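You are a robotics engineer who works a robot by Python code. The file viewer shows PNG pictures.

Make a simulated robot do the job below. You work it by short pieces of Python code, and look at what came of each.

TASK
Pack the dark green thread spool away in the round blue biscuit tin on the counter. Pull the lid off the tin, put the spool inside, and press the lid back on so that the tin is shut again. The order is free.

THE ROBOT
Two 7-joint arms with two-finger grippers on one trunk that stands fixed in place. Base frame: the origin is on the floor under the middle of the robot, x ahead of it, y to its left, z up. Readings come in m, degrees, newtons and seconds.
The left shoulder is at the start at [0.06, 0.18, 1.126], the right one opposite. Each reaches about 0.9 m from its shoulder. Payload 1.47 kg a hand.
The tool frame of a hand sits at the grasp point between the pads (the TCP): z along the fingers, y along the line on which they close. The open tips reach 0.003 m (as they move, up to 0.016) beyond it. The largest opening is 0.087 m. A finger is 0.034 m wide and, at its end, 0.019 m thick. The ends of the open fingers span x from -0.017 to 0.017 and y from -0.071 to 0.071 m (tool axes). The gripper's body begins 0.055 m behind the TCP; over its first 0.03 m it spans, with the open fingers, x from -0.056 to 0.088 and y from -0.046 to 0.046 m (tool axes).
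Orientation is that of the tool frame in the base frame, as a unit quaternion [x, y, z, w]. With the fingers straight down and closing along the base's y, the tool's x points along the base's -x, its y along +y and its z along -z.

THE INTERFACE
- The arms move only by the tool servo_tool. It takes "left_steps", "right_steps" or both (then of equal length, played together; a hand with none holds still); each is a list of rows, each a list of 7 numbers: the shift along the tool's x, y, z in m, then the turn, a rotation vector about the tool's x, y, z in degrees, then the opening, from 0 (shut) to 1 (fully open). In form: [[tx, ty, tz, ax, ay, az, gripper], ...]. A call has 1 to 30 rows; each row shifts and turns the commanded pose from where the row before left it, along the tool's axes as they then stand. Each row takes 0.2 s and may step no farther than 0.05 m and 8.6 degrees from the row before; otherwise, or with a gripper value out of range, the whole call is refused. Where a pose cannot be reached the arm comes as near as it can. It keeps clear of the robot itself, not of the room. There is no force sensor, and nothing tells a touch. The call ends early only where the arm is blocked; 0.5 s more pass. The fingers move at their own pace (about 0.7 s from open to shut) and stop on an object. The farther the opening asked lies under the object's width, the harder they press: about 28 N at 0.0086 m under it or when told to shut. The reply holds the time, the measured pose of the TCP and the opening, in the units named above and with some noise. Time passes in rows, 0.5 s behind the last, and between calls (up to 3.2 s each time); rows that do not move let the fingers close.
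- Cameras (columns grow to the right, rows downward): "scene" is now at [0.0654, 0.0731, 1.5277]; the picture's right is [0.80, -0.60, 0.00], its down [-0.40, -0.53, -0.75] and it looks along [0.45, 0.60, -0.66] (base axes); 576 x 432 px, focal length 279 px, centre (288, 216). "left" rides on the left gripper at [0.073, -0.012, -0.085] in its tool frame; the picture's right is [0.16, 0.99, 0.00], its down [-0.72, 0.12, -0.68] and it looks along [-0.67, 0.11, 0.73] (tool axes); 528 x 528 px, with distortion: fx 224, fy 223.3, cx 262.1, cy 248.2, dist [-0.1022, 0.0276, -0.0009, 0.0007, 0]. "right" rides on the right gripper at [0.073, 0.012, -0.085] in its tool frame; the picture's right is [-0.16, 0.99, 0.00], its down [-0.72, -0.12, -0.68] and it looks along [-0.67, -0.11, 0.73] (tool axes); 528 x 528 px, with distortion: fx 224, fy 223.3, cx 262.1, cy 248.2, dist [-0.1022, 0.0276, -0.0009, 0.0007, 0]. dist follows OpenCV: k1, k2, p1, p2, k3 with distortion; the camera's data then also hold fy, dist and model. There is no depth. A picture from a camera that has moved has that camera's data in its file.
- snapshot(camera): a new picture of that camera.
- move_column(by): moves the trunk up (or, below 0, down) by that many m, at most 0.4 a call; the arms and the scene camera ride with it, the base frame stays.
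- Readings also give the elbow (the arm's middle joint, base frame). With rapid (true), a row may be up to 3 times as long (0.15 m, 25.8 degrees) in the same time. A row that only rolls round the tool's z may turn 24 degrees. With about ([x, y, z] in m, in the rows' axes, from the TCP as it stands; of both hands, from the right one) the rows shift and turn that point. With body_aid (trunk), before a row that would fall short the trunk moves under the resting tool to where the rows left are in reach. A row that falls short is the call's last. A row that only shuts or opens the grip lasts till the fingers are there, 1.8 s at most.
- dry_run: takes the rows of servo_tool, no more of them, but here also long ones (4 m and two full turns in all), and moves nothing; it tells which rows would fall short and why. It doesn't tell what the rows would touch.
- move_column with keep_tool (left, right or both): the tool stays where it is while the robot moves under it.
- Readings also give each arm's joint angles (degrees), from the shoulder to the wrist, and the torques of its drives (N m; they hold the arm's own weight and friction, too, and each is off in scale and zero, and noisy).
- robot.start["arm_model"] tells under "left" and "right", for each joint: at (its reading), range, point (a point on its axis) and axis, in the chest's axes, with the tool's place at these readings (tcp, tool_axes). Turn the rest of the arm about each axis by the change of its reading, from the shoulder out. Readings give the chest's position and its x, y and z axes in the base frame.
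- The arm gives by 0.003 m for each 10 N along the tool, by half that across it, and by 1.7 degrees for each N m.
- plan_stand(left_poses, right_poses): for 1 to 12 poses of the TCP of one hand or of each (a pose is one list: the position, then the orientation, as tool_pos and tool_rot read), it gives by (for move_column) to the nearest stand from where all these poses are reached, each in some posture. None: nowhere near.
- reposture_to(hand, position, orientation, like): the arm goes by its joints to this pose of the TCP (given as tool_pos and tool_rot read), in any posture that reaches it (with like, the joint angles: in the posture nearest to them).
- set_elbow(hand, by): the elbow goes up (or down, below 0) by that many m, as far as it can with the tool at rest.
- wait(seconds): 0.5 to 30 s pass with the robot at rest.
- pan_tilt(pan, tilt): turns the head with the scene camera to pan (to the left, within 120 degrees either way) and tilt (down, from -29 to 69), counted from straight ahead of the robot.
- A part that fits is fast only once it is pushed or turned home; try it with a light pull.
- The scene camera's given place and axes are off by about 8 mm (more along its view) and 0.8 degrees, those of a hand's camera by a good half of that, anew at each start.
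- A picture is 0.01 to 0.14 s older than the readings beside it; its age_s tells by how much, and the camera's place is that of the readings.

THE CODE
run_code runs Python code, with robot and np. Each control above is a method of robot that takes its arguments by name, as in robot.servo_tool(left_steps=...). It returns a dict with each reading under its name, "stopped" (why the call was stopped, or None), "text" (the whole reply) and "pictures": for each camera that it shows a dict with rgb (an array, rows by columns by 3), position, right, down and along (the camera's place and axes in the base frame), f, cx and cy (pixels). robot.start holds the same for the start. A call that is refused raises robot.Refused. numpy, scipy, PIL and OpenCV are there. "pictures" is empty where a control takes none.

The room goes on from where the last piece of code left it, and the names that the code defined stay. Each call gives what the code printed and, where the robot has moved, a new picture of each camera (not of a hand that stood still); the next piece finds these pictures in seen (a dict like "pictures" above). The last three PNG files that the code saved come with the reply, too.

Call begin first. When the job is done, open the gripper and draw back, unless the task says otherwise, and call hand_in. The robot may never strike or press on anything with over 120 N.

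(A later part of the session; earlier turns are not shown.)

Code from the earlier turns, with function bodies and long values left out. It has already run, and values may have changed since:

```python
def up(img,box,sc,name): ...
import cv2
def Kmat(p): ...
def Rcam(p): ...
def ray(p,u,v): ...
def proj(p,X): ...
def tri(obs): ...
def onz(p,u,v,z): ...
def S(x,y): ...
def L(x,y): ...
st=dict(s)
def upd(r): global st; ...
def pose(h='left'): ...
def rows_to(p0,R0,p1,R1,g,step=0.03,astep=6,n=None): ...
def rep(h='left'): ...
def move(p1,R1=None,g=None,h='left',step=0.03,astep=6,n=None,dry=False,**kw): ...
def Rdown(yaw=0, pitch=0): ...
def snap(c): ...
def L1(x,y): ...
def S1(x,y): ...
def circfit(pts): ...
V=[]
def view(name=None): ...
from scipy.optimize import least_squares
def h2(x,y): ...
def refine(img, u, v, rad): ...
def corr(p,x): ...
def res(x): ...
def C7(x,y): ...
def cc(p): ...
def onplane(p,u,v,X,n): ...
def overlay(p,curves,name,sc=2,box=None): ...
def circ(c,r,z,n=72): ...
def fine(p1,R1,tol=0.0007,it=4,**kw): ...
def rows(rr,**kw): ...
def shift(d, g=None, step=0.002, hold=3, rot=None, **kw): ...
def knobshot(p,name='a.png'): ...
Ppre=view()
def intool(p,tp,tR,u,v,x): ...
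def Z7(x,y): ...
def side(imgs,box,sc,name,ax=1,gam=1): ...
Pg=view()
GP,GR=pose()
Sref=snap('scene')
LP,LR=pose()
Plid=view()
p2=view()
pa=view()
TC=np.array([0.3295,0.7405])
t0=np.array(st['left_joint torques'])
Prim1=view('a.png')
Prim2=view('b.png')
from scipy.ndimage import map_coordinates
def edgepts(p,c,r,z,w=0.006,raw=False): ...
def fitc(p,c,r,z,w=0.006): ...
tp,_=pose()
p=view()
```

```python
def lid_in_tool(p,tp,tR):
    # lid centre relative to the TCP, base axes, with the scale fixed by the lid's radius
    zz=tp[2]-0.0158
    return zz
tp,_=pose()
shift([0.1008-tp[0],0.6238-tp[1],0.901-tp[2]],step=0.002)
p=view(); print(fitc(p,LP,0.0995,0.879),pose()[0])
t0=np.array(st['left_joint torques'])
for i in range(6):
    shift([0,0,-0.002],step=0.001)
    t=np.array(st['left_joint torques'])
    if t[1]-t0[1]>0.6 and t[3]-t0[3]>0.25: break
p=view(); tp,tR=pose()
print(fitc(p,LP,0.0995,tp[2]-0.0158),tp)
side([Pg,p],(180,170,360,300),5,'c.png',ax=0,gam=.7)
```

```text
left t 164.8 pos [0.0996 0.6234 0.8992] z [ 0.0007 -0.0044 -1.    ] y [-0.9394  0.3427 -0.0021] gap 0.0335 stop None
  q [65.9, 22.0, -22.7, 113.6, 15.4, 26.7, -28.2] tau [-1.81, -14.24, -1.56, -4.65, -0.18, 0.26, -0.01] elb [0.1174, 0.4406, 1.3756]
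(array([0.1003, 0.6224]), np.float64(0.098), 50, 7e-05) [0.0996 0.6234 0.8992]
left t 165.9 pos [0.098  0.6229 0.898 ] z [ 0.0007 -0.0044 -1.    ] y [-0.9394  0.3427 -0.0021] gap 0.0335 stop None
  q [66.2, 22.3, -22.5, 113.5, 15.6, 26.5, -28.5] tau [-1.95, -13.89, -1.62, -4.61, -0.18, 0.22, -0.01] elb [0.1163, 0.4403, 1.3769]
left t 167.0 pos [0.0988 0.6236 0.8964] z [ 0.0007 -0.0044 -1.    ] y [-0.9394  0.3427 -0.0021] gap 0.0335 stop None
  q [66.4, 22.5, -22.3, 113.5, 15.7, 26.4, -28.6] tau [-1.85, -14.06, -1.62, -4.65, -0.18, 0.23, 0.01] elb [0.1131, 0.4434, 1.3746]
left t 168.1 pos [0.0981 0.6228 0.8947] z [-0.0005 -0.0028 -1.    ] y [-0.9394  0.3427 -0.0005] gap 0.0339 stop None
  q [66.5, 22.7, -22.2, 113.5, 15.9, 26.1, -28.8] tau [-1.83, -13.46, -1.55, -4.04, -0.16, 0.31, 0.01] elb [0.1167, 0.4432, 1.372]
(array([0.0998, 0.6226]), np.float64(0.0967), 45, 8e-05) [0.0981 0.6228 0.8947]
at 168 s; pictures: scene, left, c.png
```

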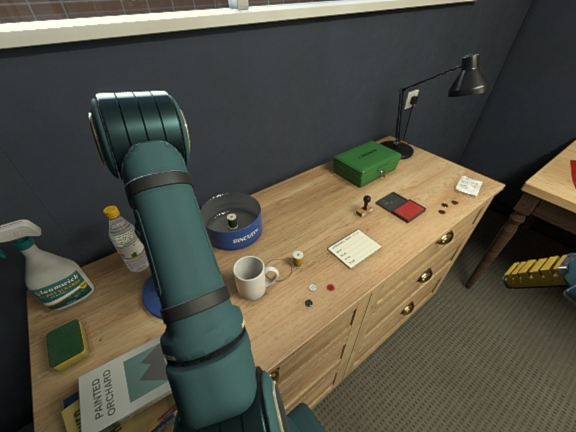

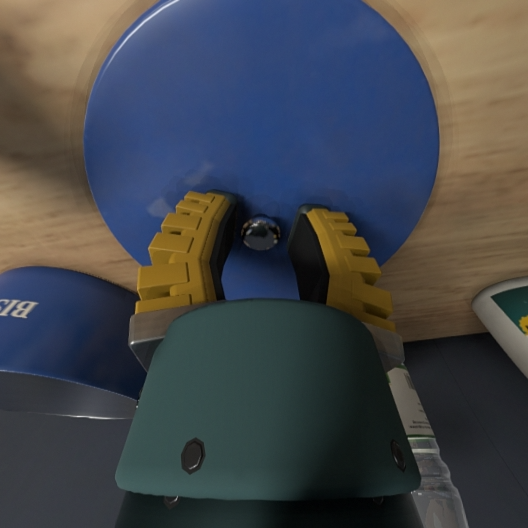

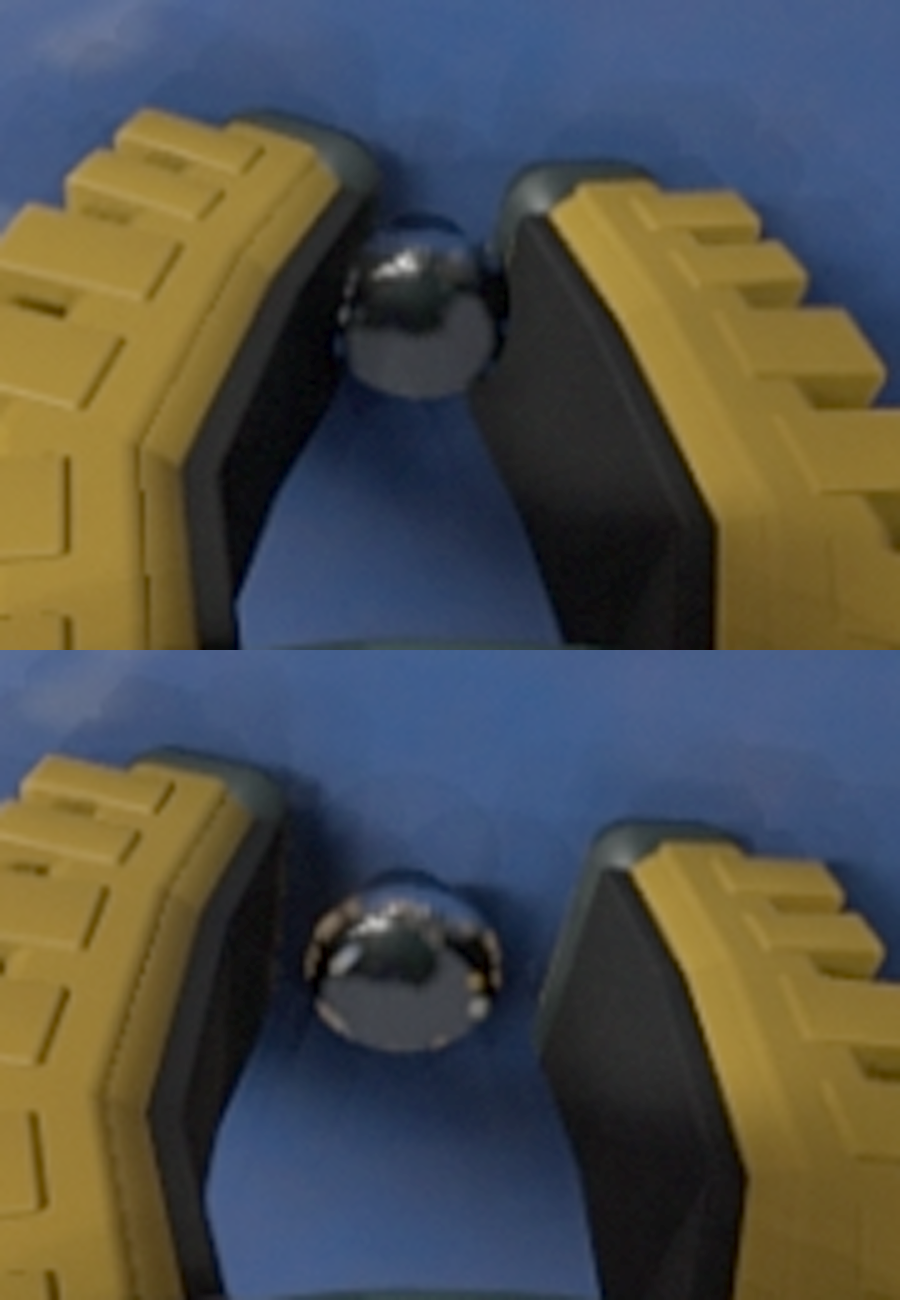

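```python
shift([0.0015,-0.0005,0.0015],step=0.0008)
for g in [0.28,0.22,0.17,0.12,0.09]: rows([[0,0,0,0,0,0,g]]*3)
pg2=view()
shift([0,0,0.015],step=0.0015)
p=view()
side([Pg,p],(180,170,360,300),5,'c.png',ax=0,gam=.7)
side([Pg,p],(80,0,450,320),2,'b.png')
```

```text
left t 169.4 pos [0.1008 0.6241 0.8936] z [ 0.0007 -0.0044 -1.    ] y [-0.9394  0.3427 -0.0021] gap 0.0337 stop None
  q [66.2, 22.8, -22.3, 113.4, 15.8, 26.2, -28.5] tau [-1.71, -13.94, -1.46, -4.74, -0.14, 0.21, -0.02] elb [0.1163, 0.4455, 1.3714]
left t 170.6 pos [0.1008 0.6241 0.8936] z [ 0.0007 -0.0044 -1.    ] y [-0.9394  0.3427 -0.0021] gap 0.0263 stop None
  q [66.2, 22.8, -22.3, 113.4, 15.8, 26.2, -28.5] tau [-1.88, -14.06, -1.58, -4.6, -0.16, 0.25, 0.01] elb [0.1163, 0.4455, 1.3714]
left t 171.6 pos [0.1008 0.6241 0.8936] z [ 0.0007 -0.0044 -1.    ] y [-0.9394  0.3427 -0.0021] gap 0.0209 stop None
  q [66.2, 22.8, -22.3, 113.4, 15.8, 26.2, -28.5] tau [-1.9, -14.04, -1.61, -4.59, -0.18, 0.24, -0.01] elb [0.1163, 0.4455, 1.3714]
left t 172.8 pos [0.1009 0.6242 0.8936] z [ 0.0007 -0.0044 -1.    ] y [-0.9394  0.3427 -0.0021] gap 0.0168 stop None
  q [66.2, 22.8, -22.3, 113.4, 15.8, 26.2, -28.5] tau [-1.91, -14.13, -1.6, -4.58, -0.19, 0.3, -0.01] elb [0.1163, 0.4455, 1.3714]
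left t 174.0 pos [0.1009 0.6243 0.8937] z [ 0.0007 -0.0044 -1.    ] y [-0.9394  0.3427 -0.0021] gap 0.015 stop None
  q [66.2, 22.8, -22.3, 113.4, 15.8, 26.2, -28.4] tau [-1.89, -14.05, -1.56, -4.75, -0.17, 0.24, -0.01] elb [0.1163, 0.4455, 1.3714]
left t 175.3 pos [0.1009 0.6242 0.894 ] z [ 0.0007 -0.0044 -1.    ] y [-0.94    0.3412 -0.0021] gap 0.0133 stop None
  q [66.2, 22.7, -22.3, 113.4, 15.8, 26.2, -28.4] tau [-1.76, -14.38, -1.53, -4.89, -0.17, 0.21, -0.01] elb [0.1163, 0.4455, 1.3714]
left t 178.0 pos [0.0996 0.6225 0.9093] z [ 0.0007 -0.0044 -1.    ] y [-0.9394  0.3427 -0.0021] gap 0.0133 stop None
  q [64.9, 20.6, -23.5, 113.9, 14.4, 27.8, -27.2] tau [-1.84, -13.89, -1.48, -5.16, -0.18, 0.23, -0.04] elb [0.1122, 0.4349, 1.3837]
at 178 s; pictures: scene, left, c.png, b.png
```

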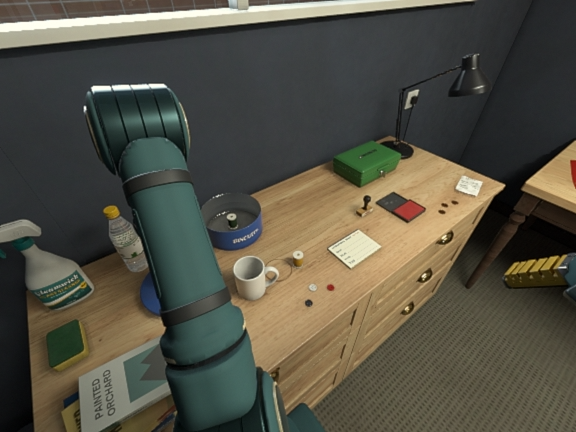

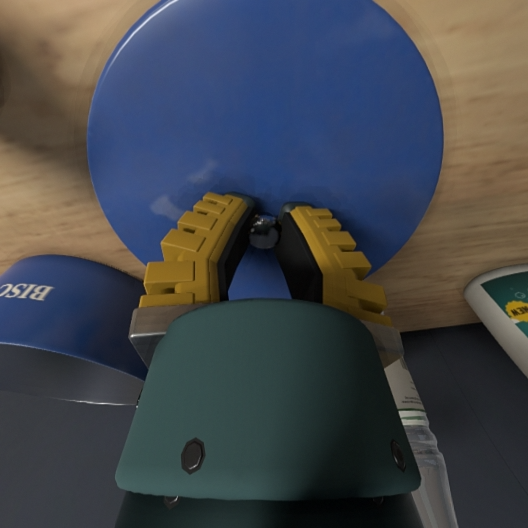

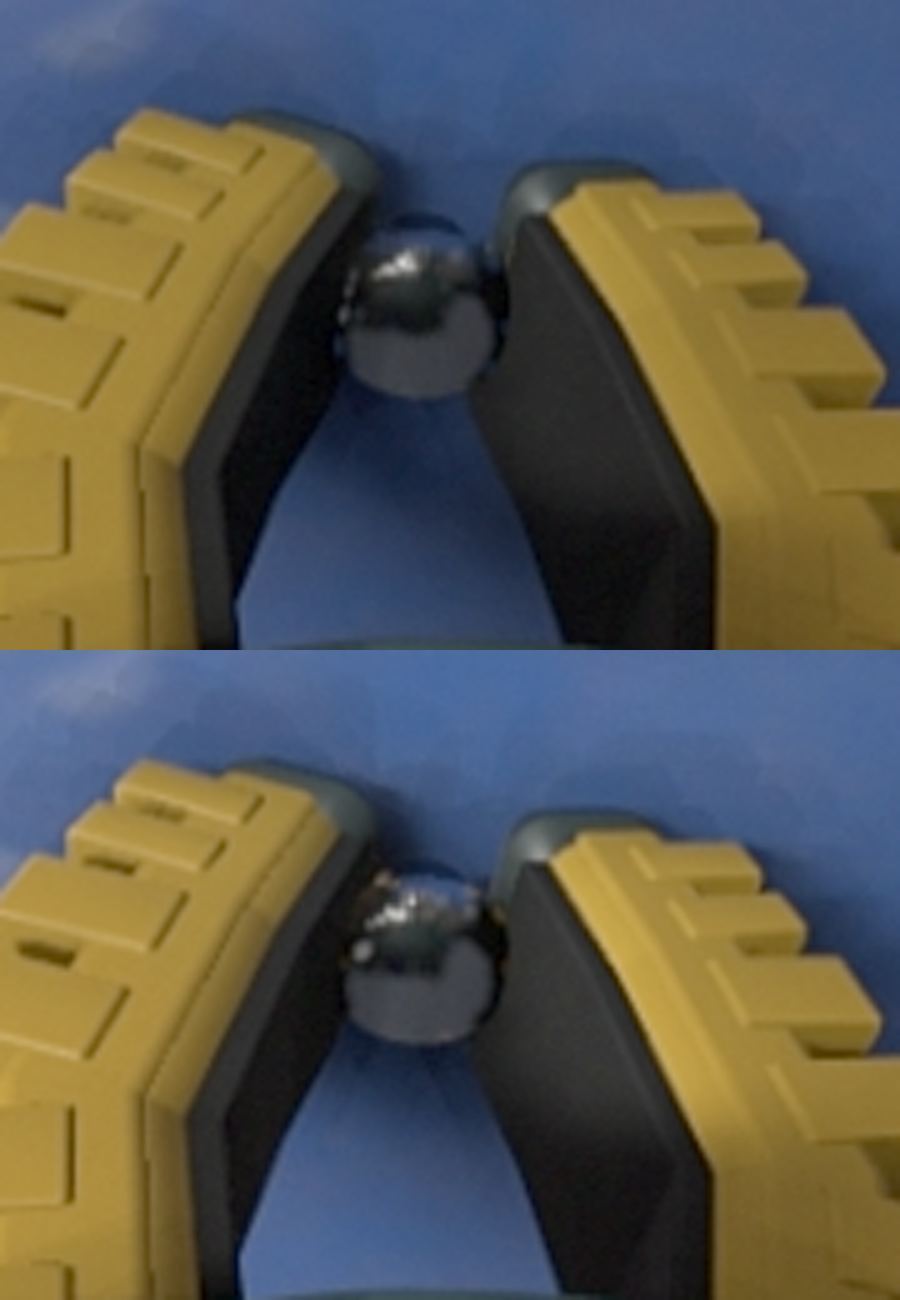

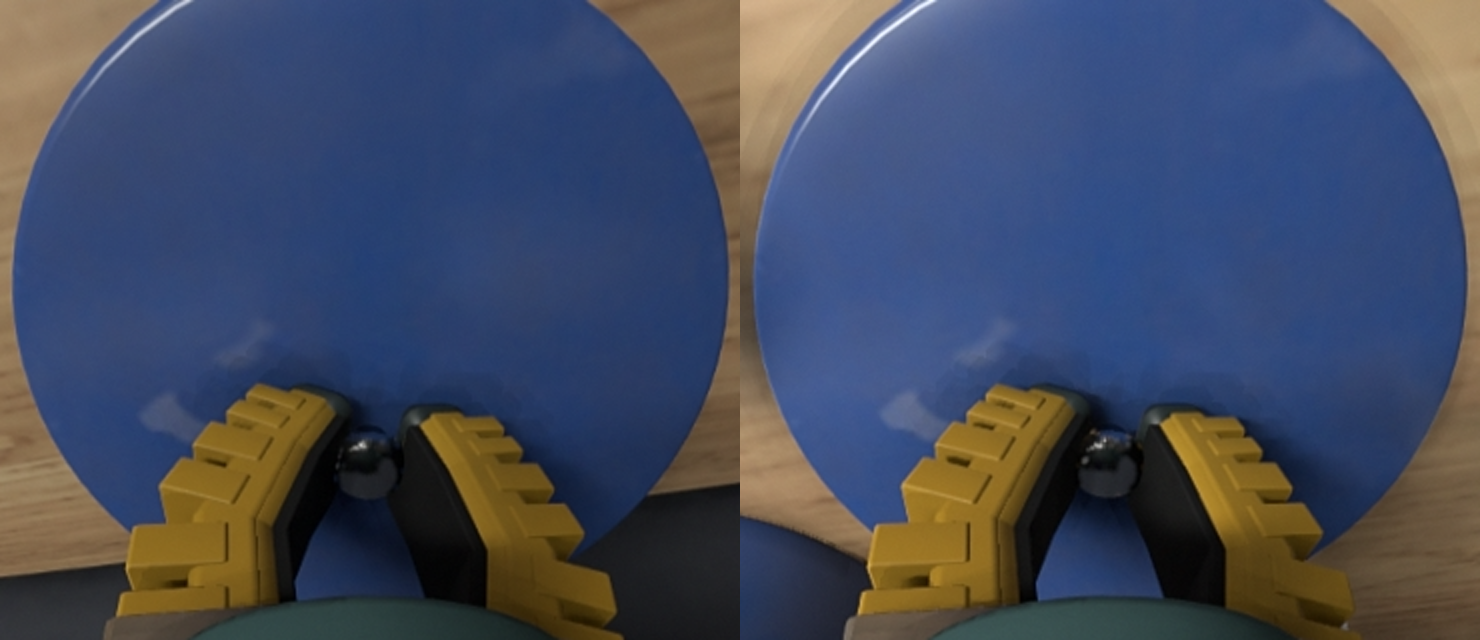

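```python
tp,_=pose()
shift([0,0,1.02-tp[2]],step=0.007,hold=1)
tp,_=pose()
shift([GP[0]-tp[0],GP[1]-tp[1],0],step=0.01)
tp,_=pose()
shift([GP[0]-tp[0],GP[1]-tp[1],0.992-tp[2]],step=0.002)
p=view(); tp,tR=pose(); S3=snap('scene')
print(fitc(p,tp,0.0995,tp[2]-0.0158),tp)
side([Sref,S3],(230,170,300,265),8,'a.png',gam=.7)
side([Pg,p],(80,0,450,320),2,'b.png')
for i,v in enumerate(V): print(i,v[1],end='; ')
```

```text
left t 181.6 pos [0.099  0.6223 1.0206] z [ 0.0011 -0.0016 -1.    ] y [-0.9394  0.3427 -0.0016] gap 0.0133 stop None
  q [57.4, 6.6, -28.8, 112.2, 2.5, 42.2, -17.0] tau [-1.55, -11.66, -0.71, -6.5, -0.12, 0.15, -0.05] elb [0.0832, 0.3708, 1.4387]
left t 187.6 pos [0.3316 0.741  1.0208] z [ 0.0007 -0.0044 -1.    ] y [-0.9394  0.3427 -0.0021] gap 0.0133 stop None
  q [49.4, 34.1, -21.0, 65.4, 3.7, 64.0, 3.8] tau [-3.77, -18.13, -0.9, -8.1, -0.16, 0.24, -0.02] elb [0.2019, 0.4526, 1.3256]
left t 191.2 pos [0.3271 0.7405 0.9924] z [ 0.0007 -0.0044 -1.    ] y [-0.9394  0.3427 -0.0021] gap 0.0133 stop None
  q [50.4, 35.7, -20.7, 67.2, 4.3, 60.6, 3.0] tau [-3.81, -18.82, -0.89, -8.09, -0.19, 0.25, -0.01] elb [0.2018, 0.4538, 1.318]
(array([0.3276, 0.7406]), np.float64(0.0977), 48, 6e-05) [0.3271 0.7405 0.9924]
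0 [0.4474 0.4628 1.1991]; 1 [0.2978 0.6228 1.1577]; 2 [0.3139 0.6577 1.0478]; 3 [0.3697 0.6599 1.0526]; 4 [0.3988 0.6592 1.0507]; 5 [0.3305 0.6817 1.0515]; 6 [0.3907 0.5494 1.0383]; 7 [0.3598 0.6207 1.0006]; 8 [0.1486 0.6092 1.1229]; 9 [0.328  0.7406 1.0045]; 10 [0.329  0.7389 0.9736]; 11 [0.3289 0.7409 0.9679]; 12 [0.3279 0.7412 0.971 ]; 13 [0.3284 0.7409 0.9791]; 14 [0.3295 0.7404 0.9658]; 15 [0.3292 0.7404 0.9641]; 16 [0.3291 0.7404 0.964 ]; 17 [0.3291 0.7403 0.9642]; 18 [0.3291 0.7403 0.9642]; 19 [0.3289 0.7405 0.964 ]; 20 [0.329  0.7405 0.9638]; 21 [0.329  0.7405 0.9638]; 22 [0.3299 0.741  0.9678]; 23 [0.3296 0.74   0.9722]; 24 [0.3289 0.7405 0.9764]; 25 [0.3299 0.7404 1.0172]; 26 [0.1021 0.6225 0.9123]; 27 [0.1014 0.624  0.8944]; 28 [0.1013 0.624  0.895 ]; 29 [0.332  0.6979 1.0548]; 30 [0.402  0.5629 1.0283]; 31 [0.4027 0.5625 0.9519]; 32 [0.4029 0.5599 0.8931]; 33 [0.4028 0.5606 0.895 ]; 34 [0.4009 0.5608 0.9116]; 35 [0.4022 0.5602 1.0185]; 36 [0.3324 0.7517 1.0186]; 37 [0.3342 0.7511 0.9262]; 38 [0.3346 0.7508 0.8979]; 39 [0.329  0.74   1.0052]; 40 [0.3167 0.7035 1.024 ]; 41 [0.1043 0.6259 0.9256]; 42 [0.0996 0.6234 0.8992]; 43 [0.0981 0.6228 0.8947]; 44 [0.1009 0.6242 0.894 ]; 45 [0.0996 0.6225 0.9093]; 46 [0.3271 0.7405 0.9924];
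at 191 s; pictures: scene, left, a.png, b.png
```

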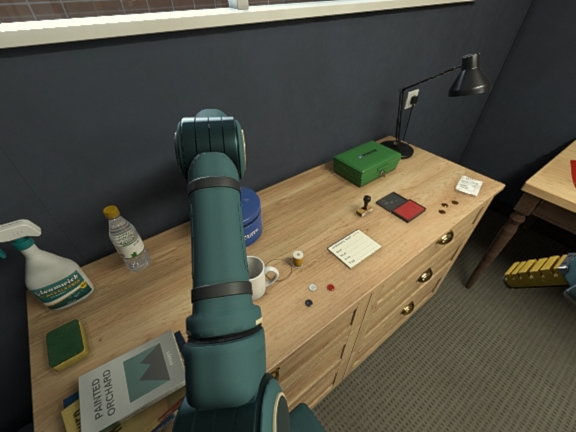

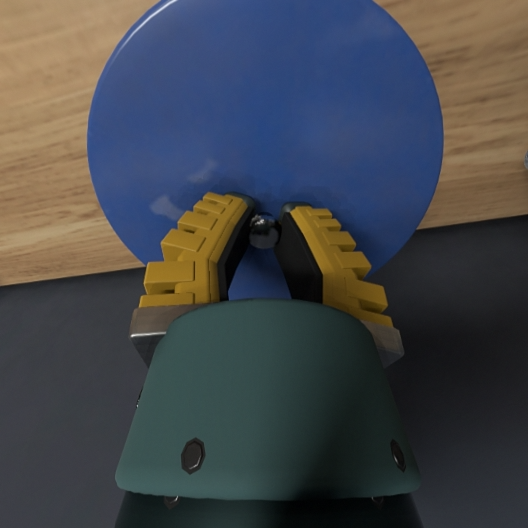

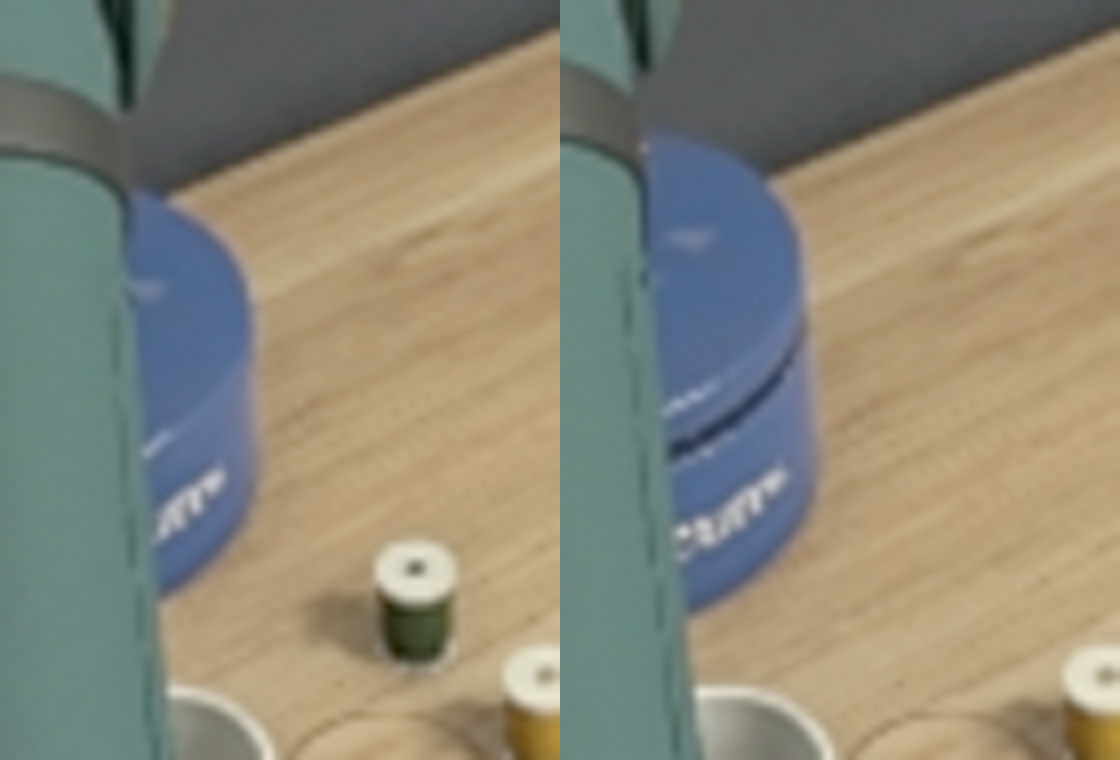

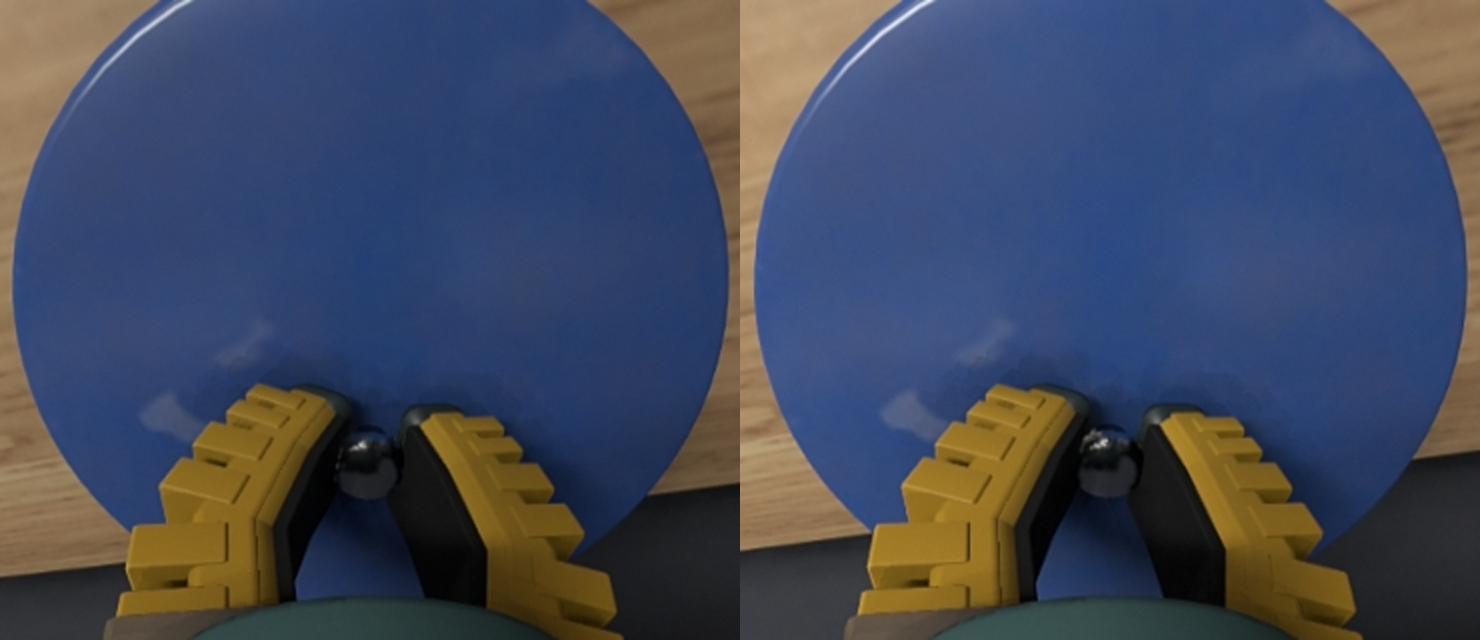

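```python
from scipy.ndimage import gaussian_filter,binary_erosion
def prep(p):
    im=p['rgb'].astype(float); m=(im[...,0]-im[...,2]>25)&(im[...,2]>55); m[190:,125:410]=False; m[:,490:]=False
    m=binary_erosion(m,iterations=4); g=np.log(im.sum(2)+1)
    mf=m.astype(float); hp=gaussian_filter(g,1.0)-gaussian_filter(g*mf,6)/np.maximum(gaussian_filter(mf,6),1e-3)
    return hp,m
def locate(p,ref,zc=0.862):
    h0,m0=prep(ref);h1,m1=prep(p);q0=cc(ref);q1=cc(p)
    ys,xs=np.nonzero(m0); ys,xs=ys[::3],xs[::3]
    xy=cv2.undistortPointsIter(np.c_[xs,ys].astype(float)[:,None],Kmat(q0),np.array(q0['dist']),None,None,(3,100,1e-9))[:,0]
    r=np.c_[xy,np.ones(len(xy))]@Rcam(q0).T; X=q0['position']+r*((zc-q0['position'][2])/r[:,2])[:,None]
    uv=proj(q1,X); ok=map_coordinates(binary_erosion(m1,iterations=4).astype(float),[uv[:,1],uv[:,0]],order=1)>.99
    X=X[ok];a=h0[ys[ok],xs[ok]]
    def f(x):
        uv=proj(corr(q1,x*1e-3),X); return (map_coordinates(h1,[uv[:,1],uv[:,0]],order=1)-a)*100
    so=least_squares(f,np.full(6,0.01),loss='soft_l1',jac='3-point',diff_step=None)
    return so.x*1e-3,np.std(so.fun),np.std(a*100),len(a)
def tcp_true(i,ref):
    p,tp,tR=V[i]; x,e,e0,n=locate(p,V[ref][0]); q=cc(p); q2=corr(q,x)
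    dR=Rcam(q2)@Rcam(q).T
    t=q2['position']+dR@(tp-q['position']); z=dR@tR.as_matrix()[:,2]
    print(i,'read',tp,'by grain',t,'z',z,round(e,2),round(e0,2),n); return t
for i in [22,23,24,25,39,46]: tcp_true(i,21)
```

```text
22 read [0.3299 0.741  0.9678] by grain [0.3295 0.7404 0.9683] z [ 0.0017 -0.0017 -1.    ] 0.66 2.8 10410
23 read [0.3296 0.74   0.9722] by grain [0.3304 0.7406 0.9726] z [ 0.0045 -0.0015 -1.    ] 0.66 2.77 10376
24 read [0.3289 0.7405 0.9764] by grain [0.3284 0.7414 0.9767] z [ 0.0031 -0.0031 -1.    ] 0.4 2.71 9750
25 read [0.3299 0.7404 1.0172] by grain [0.3291 0.7418 1.0163] z [ 0.0048 -0.0069 -1.    ] 0.57 2.45 5454
39 read [0.329  0.74   1.0052] by grain [0.3283 0.7413 1.0064] z [ 0.0026 -0.0023 -1.    ] 0.79 2.77 10832
46 read [0.3271 0.7405 0.9924] by grain [0.3263 0.7406 0.9917] z [ 0.0012 -0.0038 -1.    ] 0.69 2.7 8474
at 191 s; pictures: none, as the robot has not moved
```

```python
shift([0.002,-0.0004,-0.009],step=0.001)
p=view(); t=tcp_true(len(V)-1,21)
```

```text
left t 193.9 pos [0.3297 0.7403 0.9814] z [ 0.0007 -0.0044 -1.    ] y [-0.9394  0.3427 -0.0021] gap 0.0133 stop None
  q [50.4, 36.5, -20.6, 67.4, 4.5, 59.6, 3.2] tau [-3.73, -18.56, -0.86, -7.92, -0.16, 0.23, 0.0] elb [0.2091, 0.457, 1.3123]
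47 read [0.3297 0.7403 0.9814] by grain [0.3294 0.7415 0.9809] z [ 0.0015 -0.003  -1.    ] 0.59 2.73 9115
at 194 s; pictures: scene, left
```

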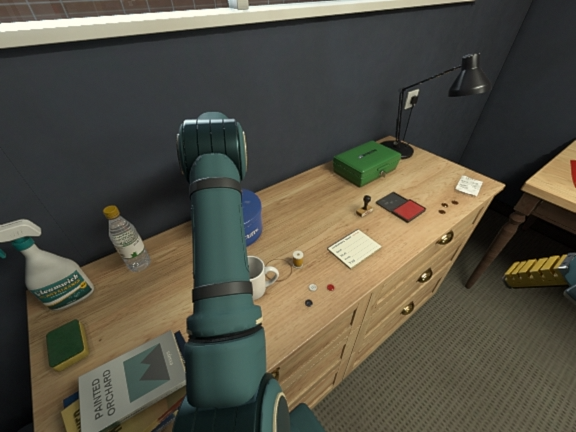

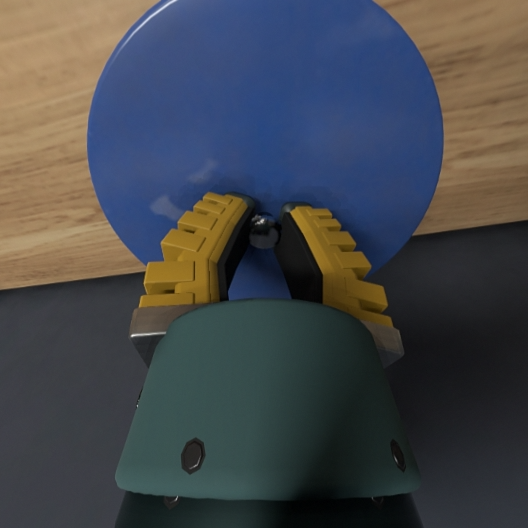

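```python
t0=np.array(st['left_joint torques'])
for i in range(6):
    shift([-0.0003,-0.0007,-0.003] if i==0 else [0,0,-0.003],step=0.001)
    p=view(); tp,_=pose(); t=tcp_true(len(V)-1,21); c=fitc(p,tp,0.0995,tp[2]-0.0158); print('   lid-tcp',c[0]-tp[:2],c[1:])
    tq=np.array(st['left_joint torques'])
    if tq[1]-t0[1]>1.6: break
S3=snap('scene')
side([Sref,S3],(230,170,300,265),8,'a.png',gam=.7)
side([Pg,p],(80,0,450,320),2,'b.png')
```

```text
left t 195.4 pos [0.3294 0.7403 0.9806] z [ 0.0007 -0.0044 -1.    ] y [-0.9394  0.3427 -0.0021] gap 0.0133 stop None
  q [50.4, 36.6, -20.5, 67.8, 4.5, 59.1, 3.1] tau [-3.93, -18.64, -1.01, -8.09, -0.17, 0.26, -0.02] elb [0.2091, 0.457, 1.3123]
48 read [0.3294 0.7403 0.9806] by grain [0.3292 0.7405 0.9801] z [ 0.0035 -0.0048 -1.    ] 0.65 2.75 9631
   lid-tcp [-0.0009 -0.002 ] (np.float64(0.0967), 50, 4e-05)
left t 196.7 pos [0.3297 0.739  0.9759] z [ 0.0007 -0.0044 -1.    ] y [-0.94    0.3412 -0.0021] gap 0.0133 stop None
  q [50.5, 36.9, -20.5, 67.8, 4.6, 58.8, 3.1] tau [-3.88, -18.82, -1.03, -7.77, -0.18, 0.21, 0.0] elb [0.2085, 0.4572, 1.3109]
49 read [0.3297 0.739  0.9759] by grain [0.3303 0.739  0.9761] z [ 0.0016 -0.004  -1.    ] 0.72 2.76 10163
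   lid-tcp [-0.0014  0.0002] (np.float64(0.0975), 51, 4e-05)
left t 198.0 pos [0.3305 0.7382 0.9733] z [ 0.0007 -0.0044 -1.    ] y [-0.9394  0.3427 -0.0021] gap 0.0133 stop None
  q [50.6, 37.1, -20.5, 68.0, 4.7, 58.4, 3.1] tau [-3.8, -18.92, -0.9, -7.83, -0.17, 0.21, 0.02] elb [0.2056, 0.4593, 1.3105]
50 read [0.3305 0.7382 0.9733] by grain [0.3306 0.7372 0.9732] z [ 0.0015 -0.0032 -1.    ] 0.46 2.74 10273
   lid-tcp [-0.0021  0.0013] (np.float64(0.097), 50, 4e-05)
left t 199.3 pos [0.3297 0.7379 0.9696] z [ 0.0011 -0.0016 -1.    ] y [-0.94    0.3412 -0.0016] gap 0.0133 stop None
  q [50.6, 37.3, -20.4, 68.2, 4.7, 57.9, 3.0] tau [-3.78, -18.67, -1.05, -7.42, -0.22, 0.35, 0.0] elb [0.2059, 0.461, 1.3081]
51 read [0.3297 0.7379 0.9696] by grain [0.3297 0.7385 0.9704] z [ 0.0018  0.0003 -1.    ] 0.76 2.79 10804
   lid-tcp [-0.0015 -0.0007] (np.float64(0.0965), 52, 6e-05)
left t 200.6 pos [0.3302 0.7378 0.9683] z [ 0.0007 -0.0044 -1.    ] y [-0.9394  0.3427 -0.0021] gap 0.0133 stop None
  q [50.7, 37.5, -20.4, 68.2, 4.8, 57.7, 3.0] tau [-3.93, -19.02, -0.98, -7.86, -0.17, 0.27, -0.01] elb [0.2085, 0.459, 1.3081]
52 read [0.3302 0.7378 0.9683] by grain [0.3299 0.7373 0.9693] z [ 0.0025 -0.0024 -1.    ] 0.63 2.79 10594
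   lid-tcp [-0.0019 -0.0002] (np.float64(0.0953), 34, 5e-05)
left t 201.9 pos [0.3301 0.7397 0.9643] z [ 0.0007 -0.0044 -1.    ] y [-0.94    0.3412 -0.0021] gap 0.0136 stop None
  q [50.8, 37.8, -20.3, 68.1, 4.9, 57.6, 2.9] tau [-3.71, -18.37, -0.95, -7.46, -0.18, 0.2, -0.02] elb [0.2072, 0.46, 1.3049]
53 read [0.3301 0.7397 0.9643] by grain [0.3302 0.74   0.9642] z [ 0.0022 -0.0028 -1.    ] 0.63 2.78 10572
   lid-tcp [-0.0016 -0.0011] (np.float64(0.0981), 52, 5e-05)
at 202 s; pictures: scene, left, a.png, b.png
```

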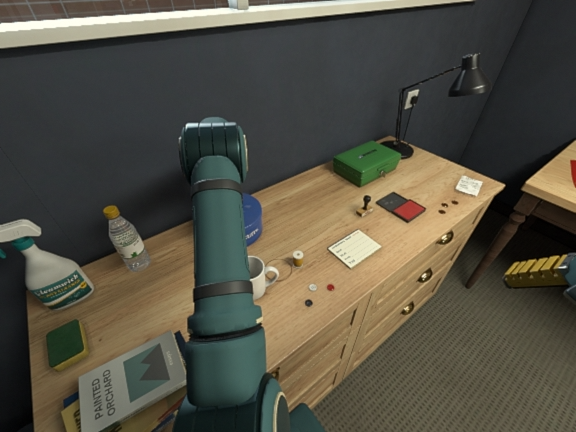

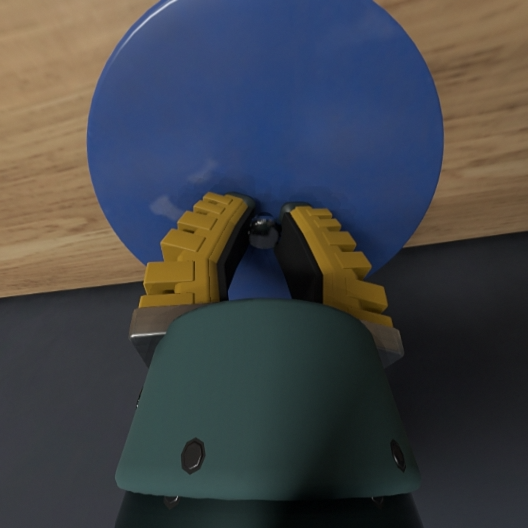

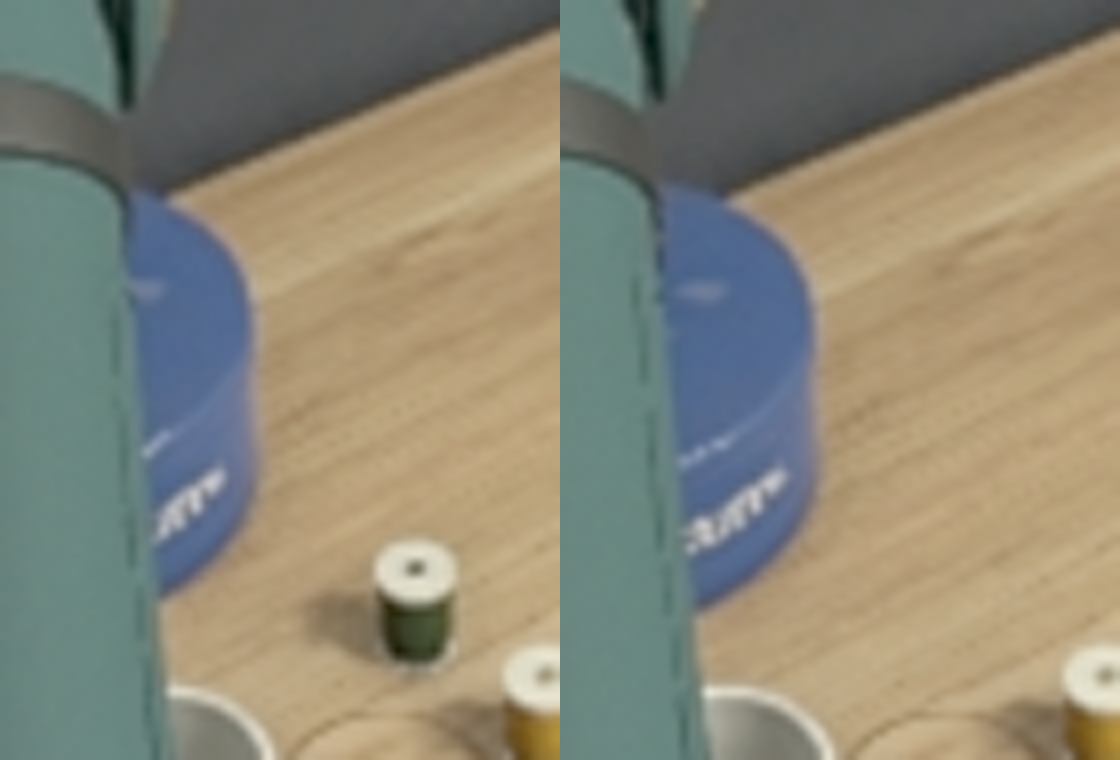

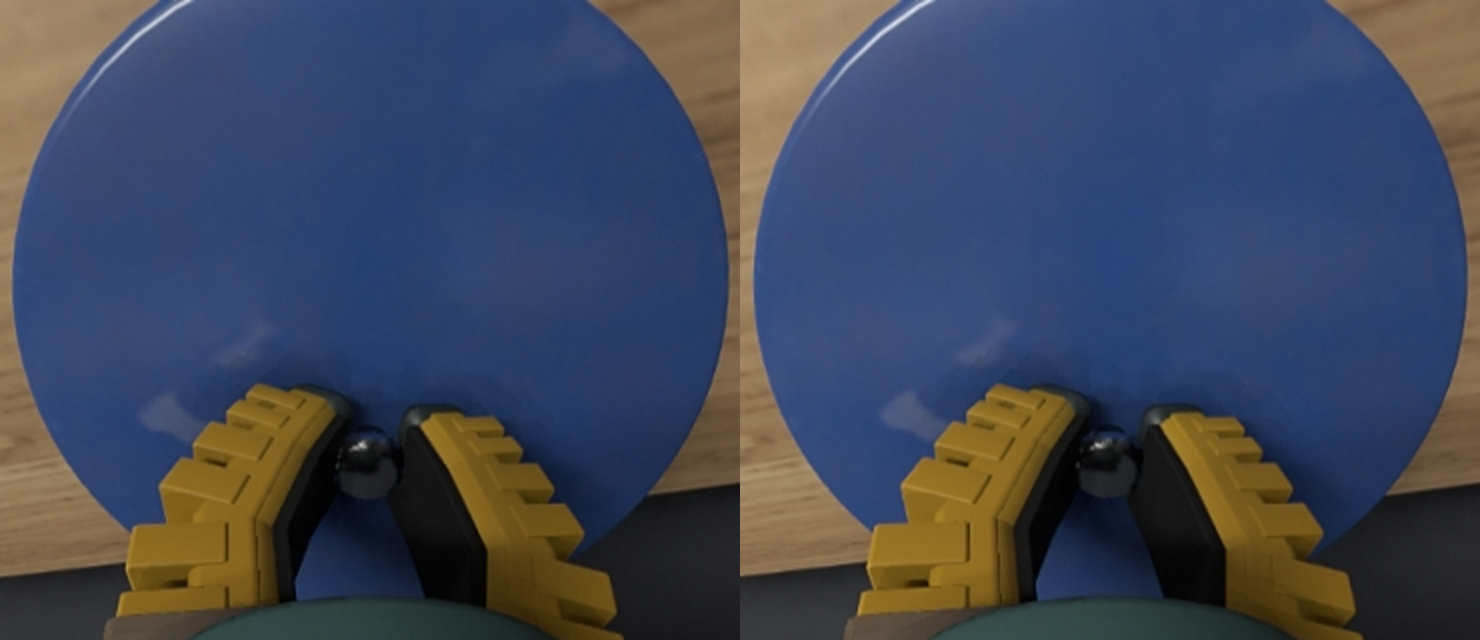

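```python
for i in range(7):
    shift([0,0,-0.002],step=0.001)
    tq=np.array(st['left_joint torques']); print('   approx N',round((tq[1]+18.3)/0.58,1),round((tq[3]+7.6)/0.33,1))
    if tq[1]+18.3>10: break
p=view(); t=tcp_true(len(V)-1,21)
S3=snap('scene')
side([Sref,S3],(230,170,300,265),8,'a.png',gam=.7)
side([Pg,p],(80,0,450,320),2,'b.png')
```

```text
left t 203.0 pos [0.3293 0.7395 0.9644] z [ 0.  0. -1.] y [-0.94    0.3412  0.    ] gap 0.0146 stop None
  q [50.8, 37.8, -20.4, 68.3, 4.8, 57.3, 3.0] tau [-4.12, -16.58, 0.04, -6.58, 0.03, 0.31, -0.01] elb [0.2088, 0.4623, 1.3036]
   approx N 3.0 3.1
left t 204.1 pos [0.3293 0.7395 0.9642] z [ 0.0028 -0.0005 -1.    ] y [-0.94    0.3412 -0.0028] gap 0.0146 stop None
  q [50.8, 37.9, -20.3, 68.2, 4.9, 57.2, 3.0] tau [-3.29, -15.0, -0.7, -5.51, -0.16, 0.15, -0.04] elb [0.21, 0.4613, 1.3049]
   approx N 5.7 6.3
left t 205.2 pos [0.3293 0.7395 0.9641] z [ 0.  0. -1.] y [-0.94    0.3412  0.    ] gap 0.015 stop None
  q [50.8, 38.0, -20.4, 68.1, 4.9, 57.3, 3.0] tau [-4.02, -14.24, 0.34, -5.73, 0.12, -0.28, -0.02] elb [0.2107, 0.4635, 1.3052]
   approx N 7.0 5.7
left t 206.3 pos [0.3293 0.7395 0.9639] z [ 0.0021  0.0039 -1.    ] y [-0.9409  0.3386 -0.0007] gap 0.015 stop None
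  q [50.8, 37.9, -20.4, 68.2, 4.9, 57.1, 3.0] tau [-3.58, -12.38, 0.3, -3.96, 0.07, 0.18, -0.01] elb [0.2107, 0.4635, 1.3052]
   approx N 10.2 11.0
left t 207.4 pos [0.331  0.7388 0.9631] z [ 0.0038  0.0051 -1.    ] y [-0.9409  0.3386 -0.0018] gap 0.0157 stop None
  q [50.9, 38.0, -20.3, 68.1, 4.9, 57.0, 2.9] tau [-2.8, -10.85, -0.46, -3.13, -0.16, 0.01, -0.02] elb [0.2107, 0.4635, 1.3052]
   approx N 12.8 13.5
left t 208.5 pos [0.331  0.7388 0.9629] z [ 0.0043  0.0079 -1.    ] y [-0.94    0.3412 -0.0013] gap 0.0157 stop None
  q [50.9, 38.1, -20.3, 68.1, 5.0, 57.0, 2.9] tau [-2.54, -9.26, -0.38, -2.18, -0.16, -0.06, -0.03] elb [0.2107, 0.4635, 1.3052]
   approx N 15.6 16.4
left t 209.6 pos [0.331  0.7388 0.9627] z [ 0.0043  0.0079 -1.    ] y [-0.94    0.3412 -0.0013] gap 0.0157 stop None
  q [50.9, 38.1, -20.3, 68.0, 5.0, 56.9, 2.9] tau [-2.36, -7.81, -0.31, -1.13, -0.18, -0.16, 0.0] elb [0.2076, 0.4633, 1.3052]
   approx N 18.1 19.6
54 read [0.331  0.7388 0.9627] by grain [0.3305 0.7392 0.9629] z [ 0.0057  0.0086 -0.9999] 0.43 2.79 9706
at 210 s; pictures: scene, a.png, b.png
```

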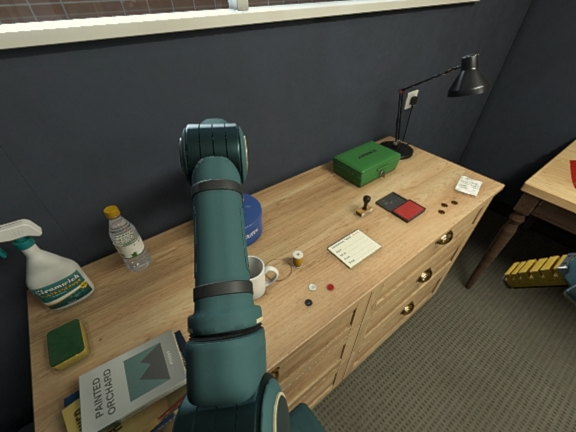

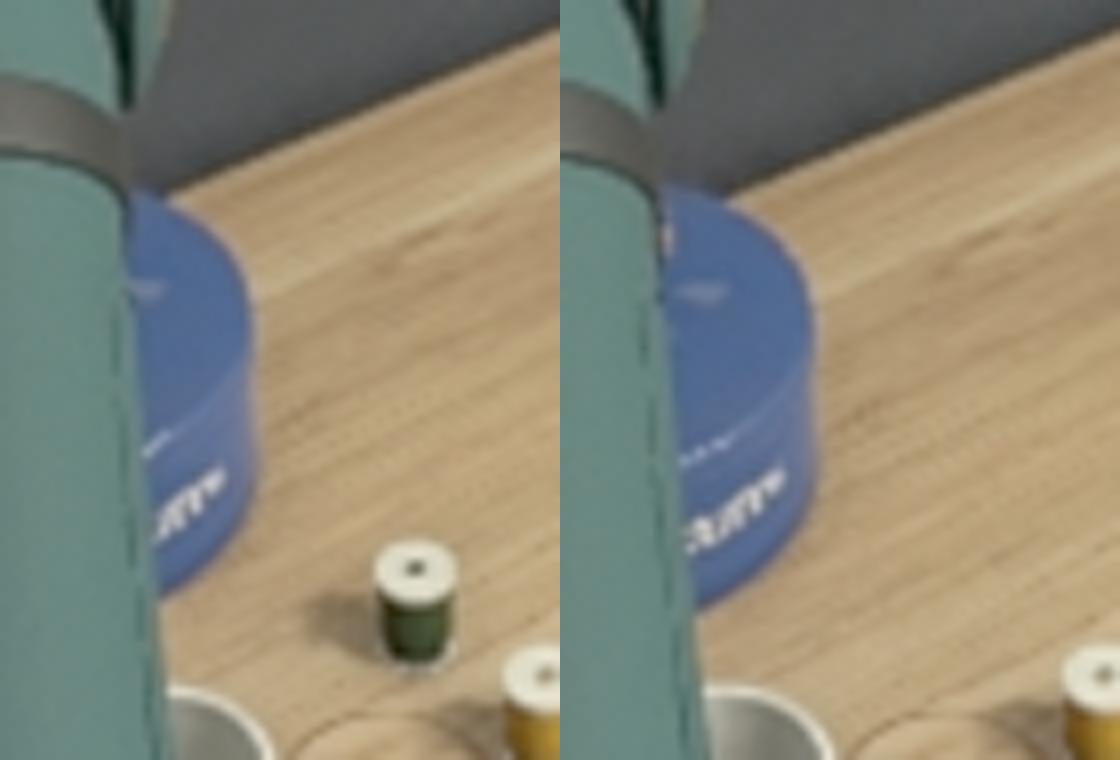

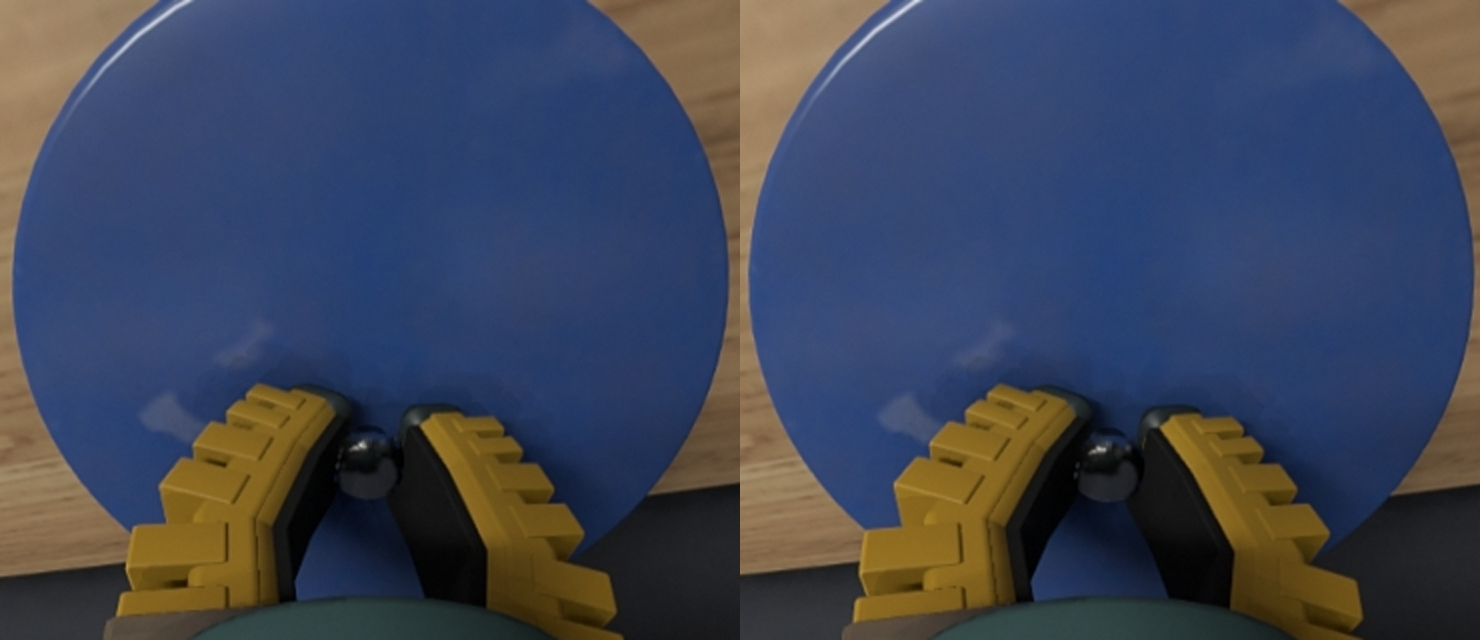

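```python
shift([0,0,-0.007],step=0.001,hold=5)
tq=np.array(st['left_joint torques']); print('   approx N',round((tq[1]+18.3)/0.58,1))
shift([0,0,0.0205],step=0.0015,hold=2)
tq=np.array(st['left_joint torques']); print('   approx N',round((tq[1]+18.3)/0.58,1))
rows([[0,0,0,0,0,0,0.25]]*3+[[0,0,0,0,0,0,0.45]]*4)
shift([0,0,0.012],step=0.002,hold=0)
tp,_=pose()
shift([0.328-tp[0],0.7406-tp[1],1.0045-tp[2]],step=0.003)
p=view(); t=tcp_true(len(V)-1,9)
x,_,_,_=locate(p,V[9][0]); q=corr(cc(p),x); q['rgb']=p['rgb']
E=edgepts(q,TC,0.0995,0.948,raw=True); print('now',circfit(E)[:2])
E=edgepts(V[9][0],TC,0.0995,0.948); print('before',circfit(E)[:2])
side([V[9][0],p],(100,0,430,300),2,'b.png')
```

```text
left t 212.1 pos [0.3311 0.7395 0.963 ] z [ 0.007   0.0074 -0.9999] y [-0.94    0.3412 -0.0041] gap 0.0159 stop None
  q [51.0, 38.3, -20.2, 67.9, 5.1, 56.7, 2.9] tau [-1.72, -3.0, 0.02, 1.59, -0.15, -0.44, -0.03] elb [0.2105, 0.4637, 1.3033]
   approx N 26.4
left t 215.4 pos [0.3294 0.7398 0.9636] z [ 0.0011 -0.0016 -1.    ] y [-0.94    0.3412 -0.0016] gap 0.014 stop None
  q [50.8, 37.8, -20.4, 68.1, 4.9, 57.5, 2.9] tau [-3.83, -18.21, -0.57, -7.52, -0.1, 0.52, -0.02] elb [0.211, 0.4622, 1.3046]
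   approx N 0.2
left t 217.6 pos [0.3299 0.7398 0.9645] z [-0.0016 -0.0011 -1.    ] y [-0.94    0.3412  0.0011] gap 0.0406 stop None
  q [50.8, 37.8, -20.4, 68.1, 4.8, 57.5, 3.0] tau [-4.03, -16.97, -0.37, -6.73, -0.01, 0.24, 0.0] elb [0.211, 0.4622, 1.3046]
left t 219.1 pos [0.3293 0.7388 0.977 ] z [ 0.0011 -0.0016 -1.    ] y [-0.94    0.3412 -0.0016] gap 0.0403 stop None
  q [50.5, 36.8, -20.5, 67.9, 4.6, 58.7, 3.1] tau [-3.43, -17.7, -0.95, -7.84, -0.13, 0.32, -0.03] elb [0.2063, 0.4586, 1.3099]
left t 221.8 pos [0.3272 0.741  1.0039] z [ 0.0011 -0.0016 -1.    ] y [-0.94    0.3412 -0.0016] gap 0.0403 stop None
  q [50.1, 34.9, -20.9, 66.7, 4.2, 61.8, 3.2] tau [-3.67, -17.66, -0.83, -7.74, -0.17, 0.2, 0.0] elb [0.2006, 0.451, 1.3236]
55 read [0.3272 0.741  1.0039] by grain [0.3285 0.7407 1.0039] z [ 0.0017 -0.0026 -1.    ] 0.35 2.93 14672
now (array([0.3287, 0.7402]), np.float64(0.09899023215507231))
before (array([0.3286, 0.7401]), np.float64(0.09903041672684794))
at 222 s; pictures: scene, left, b.png
```

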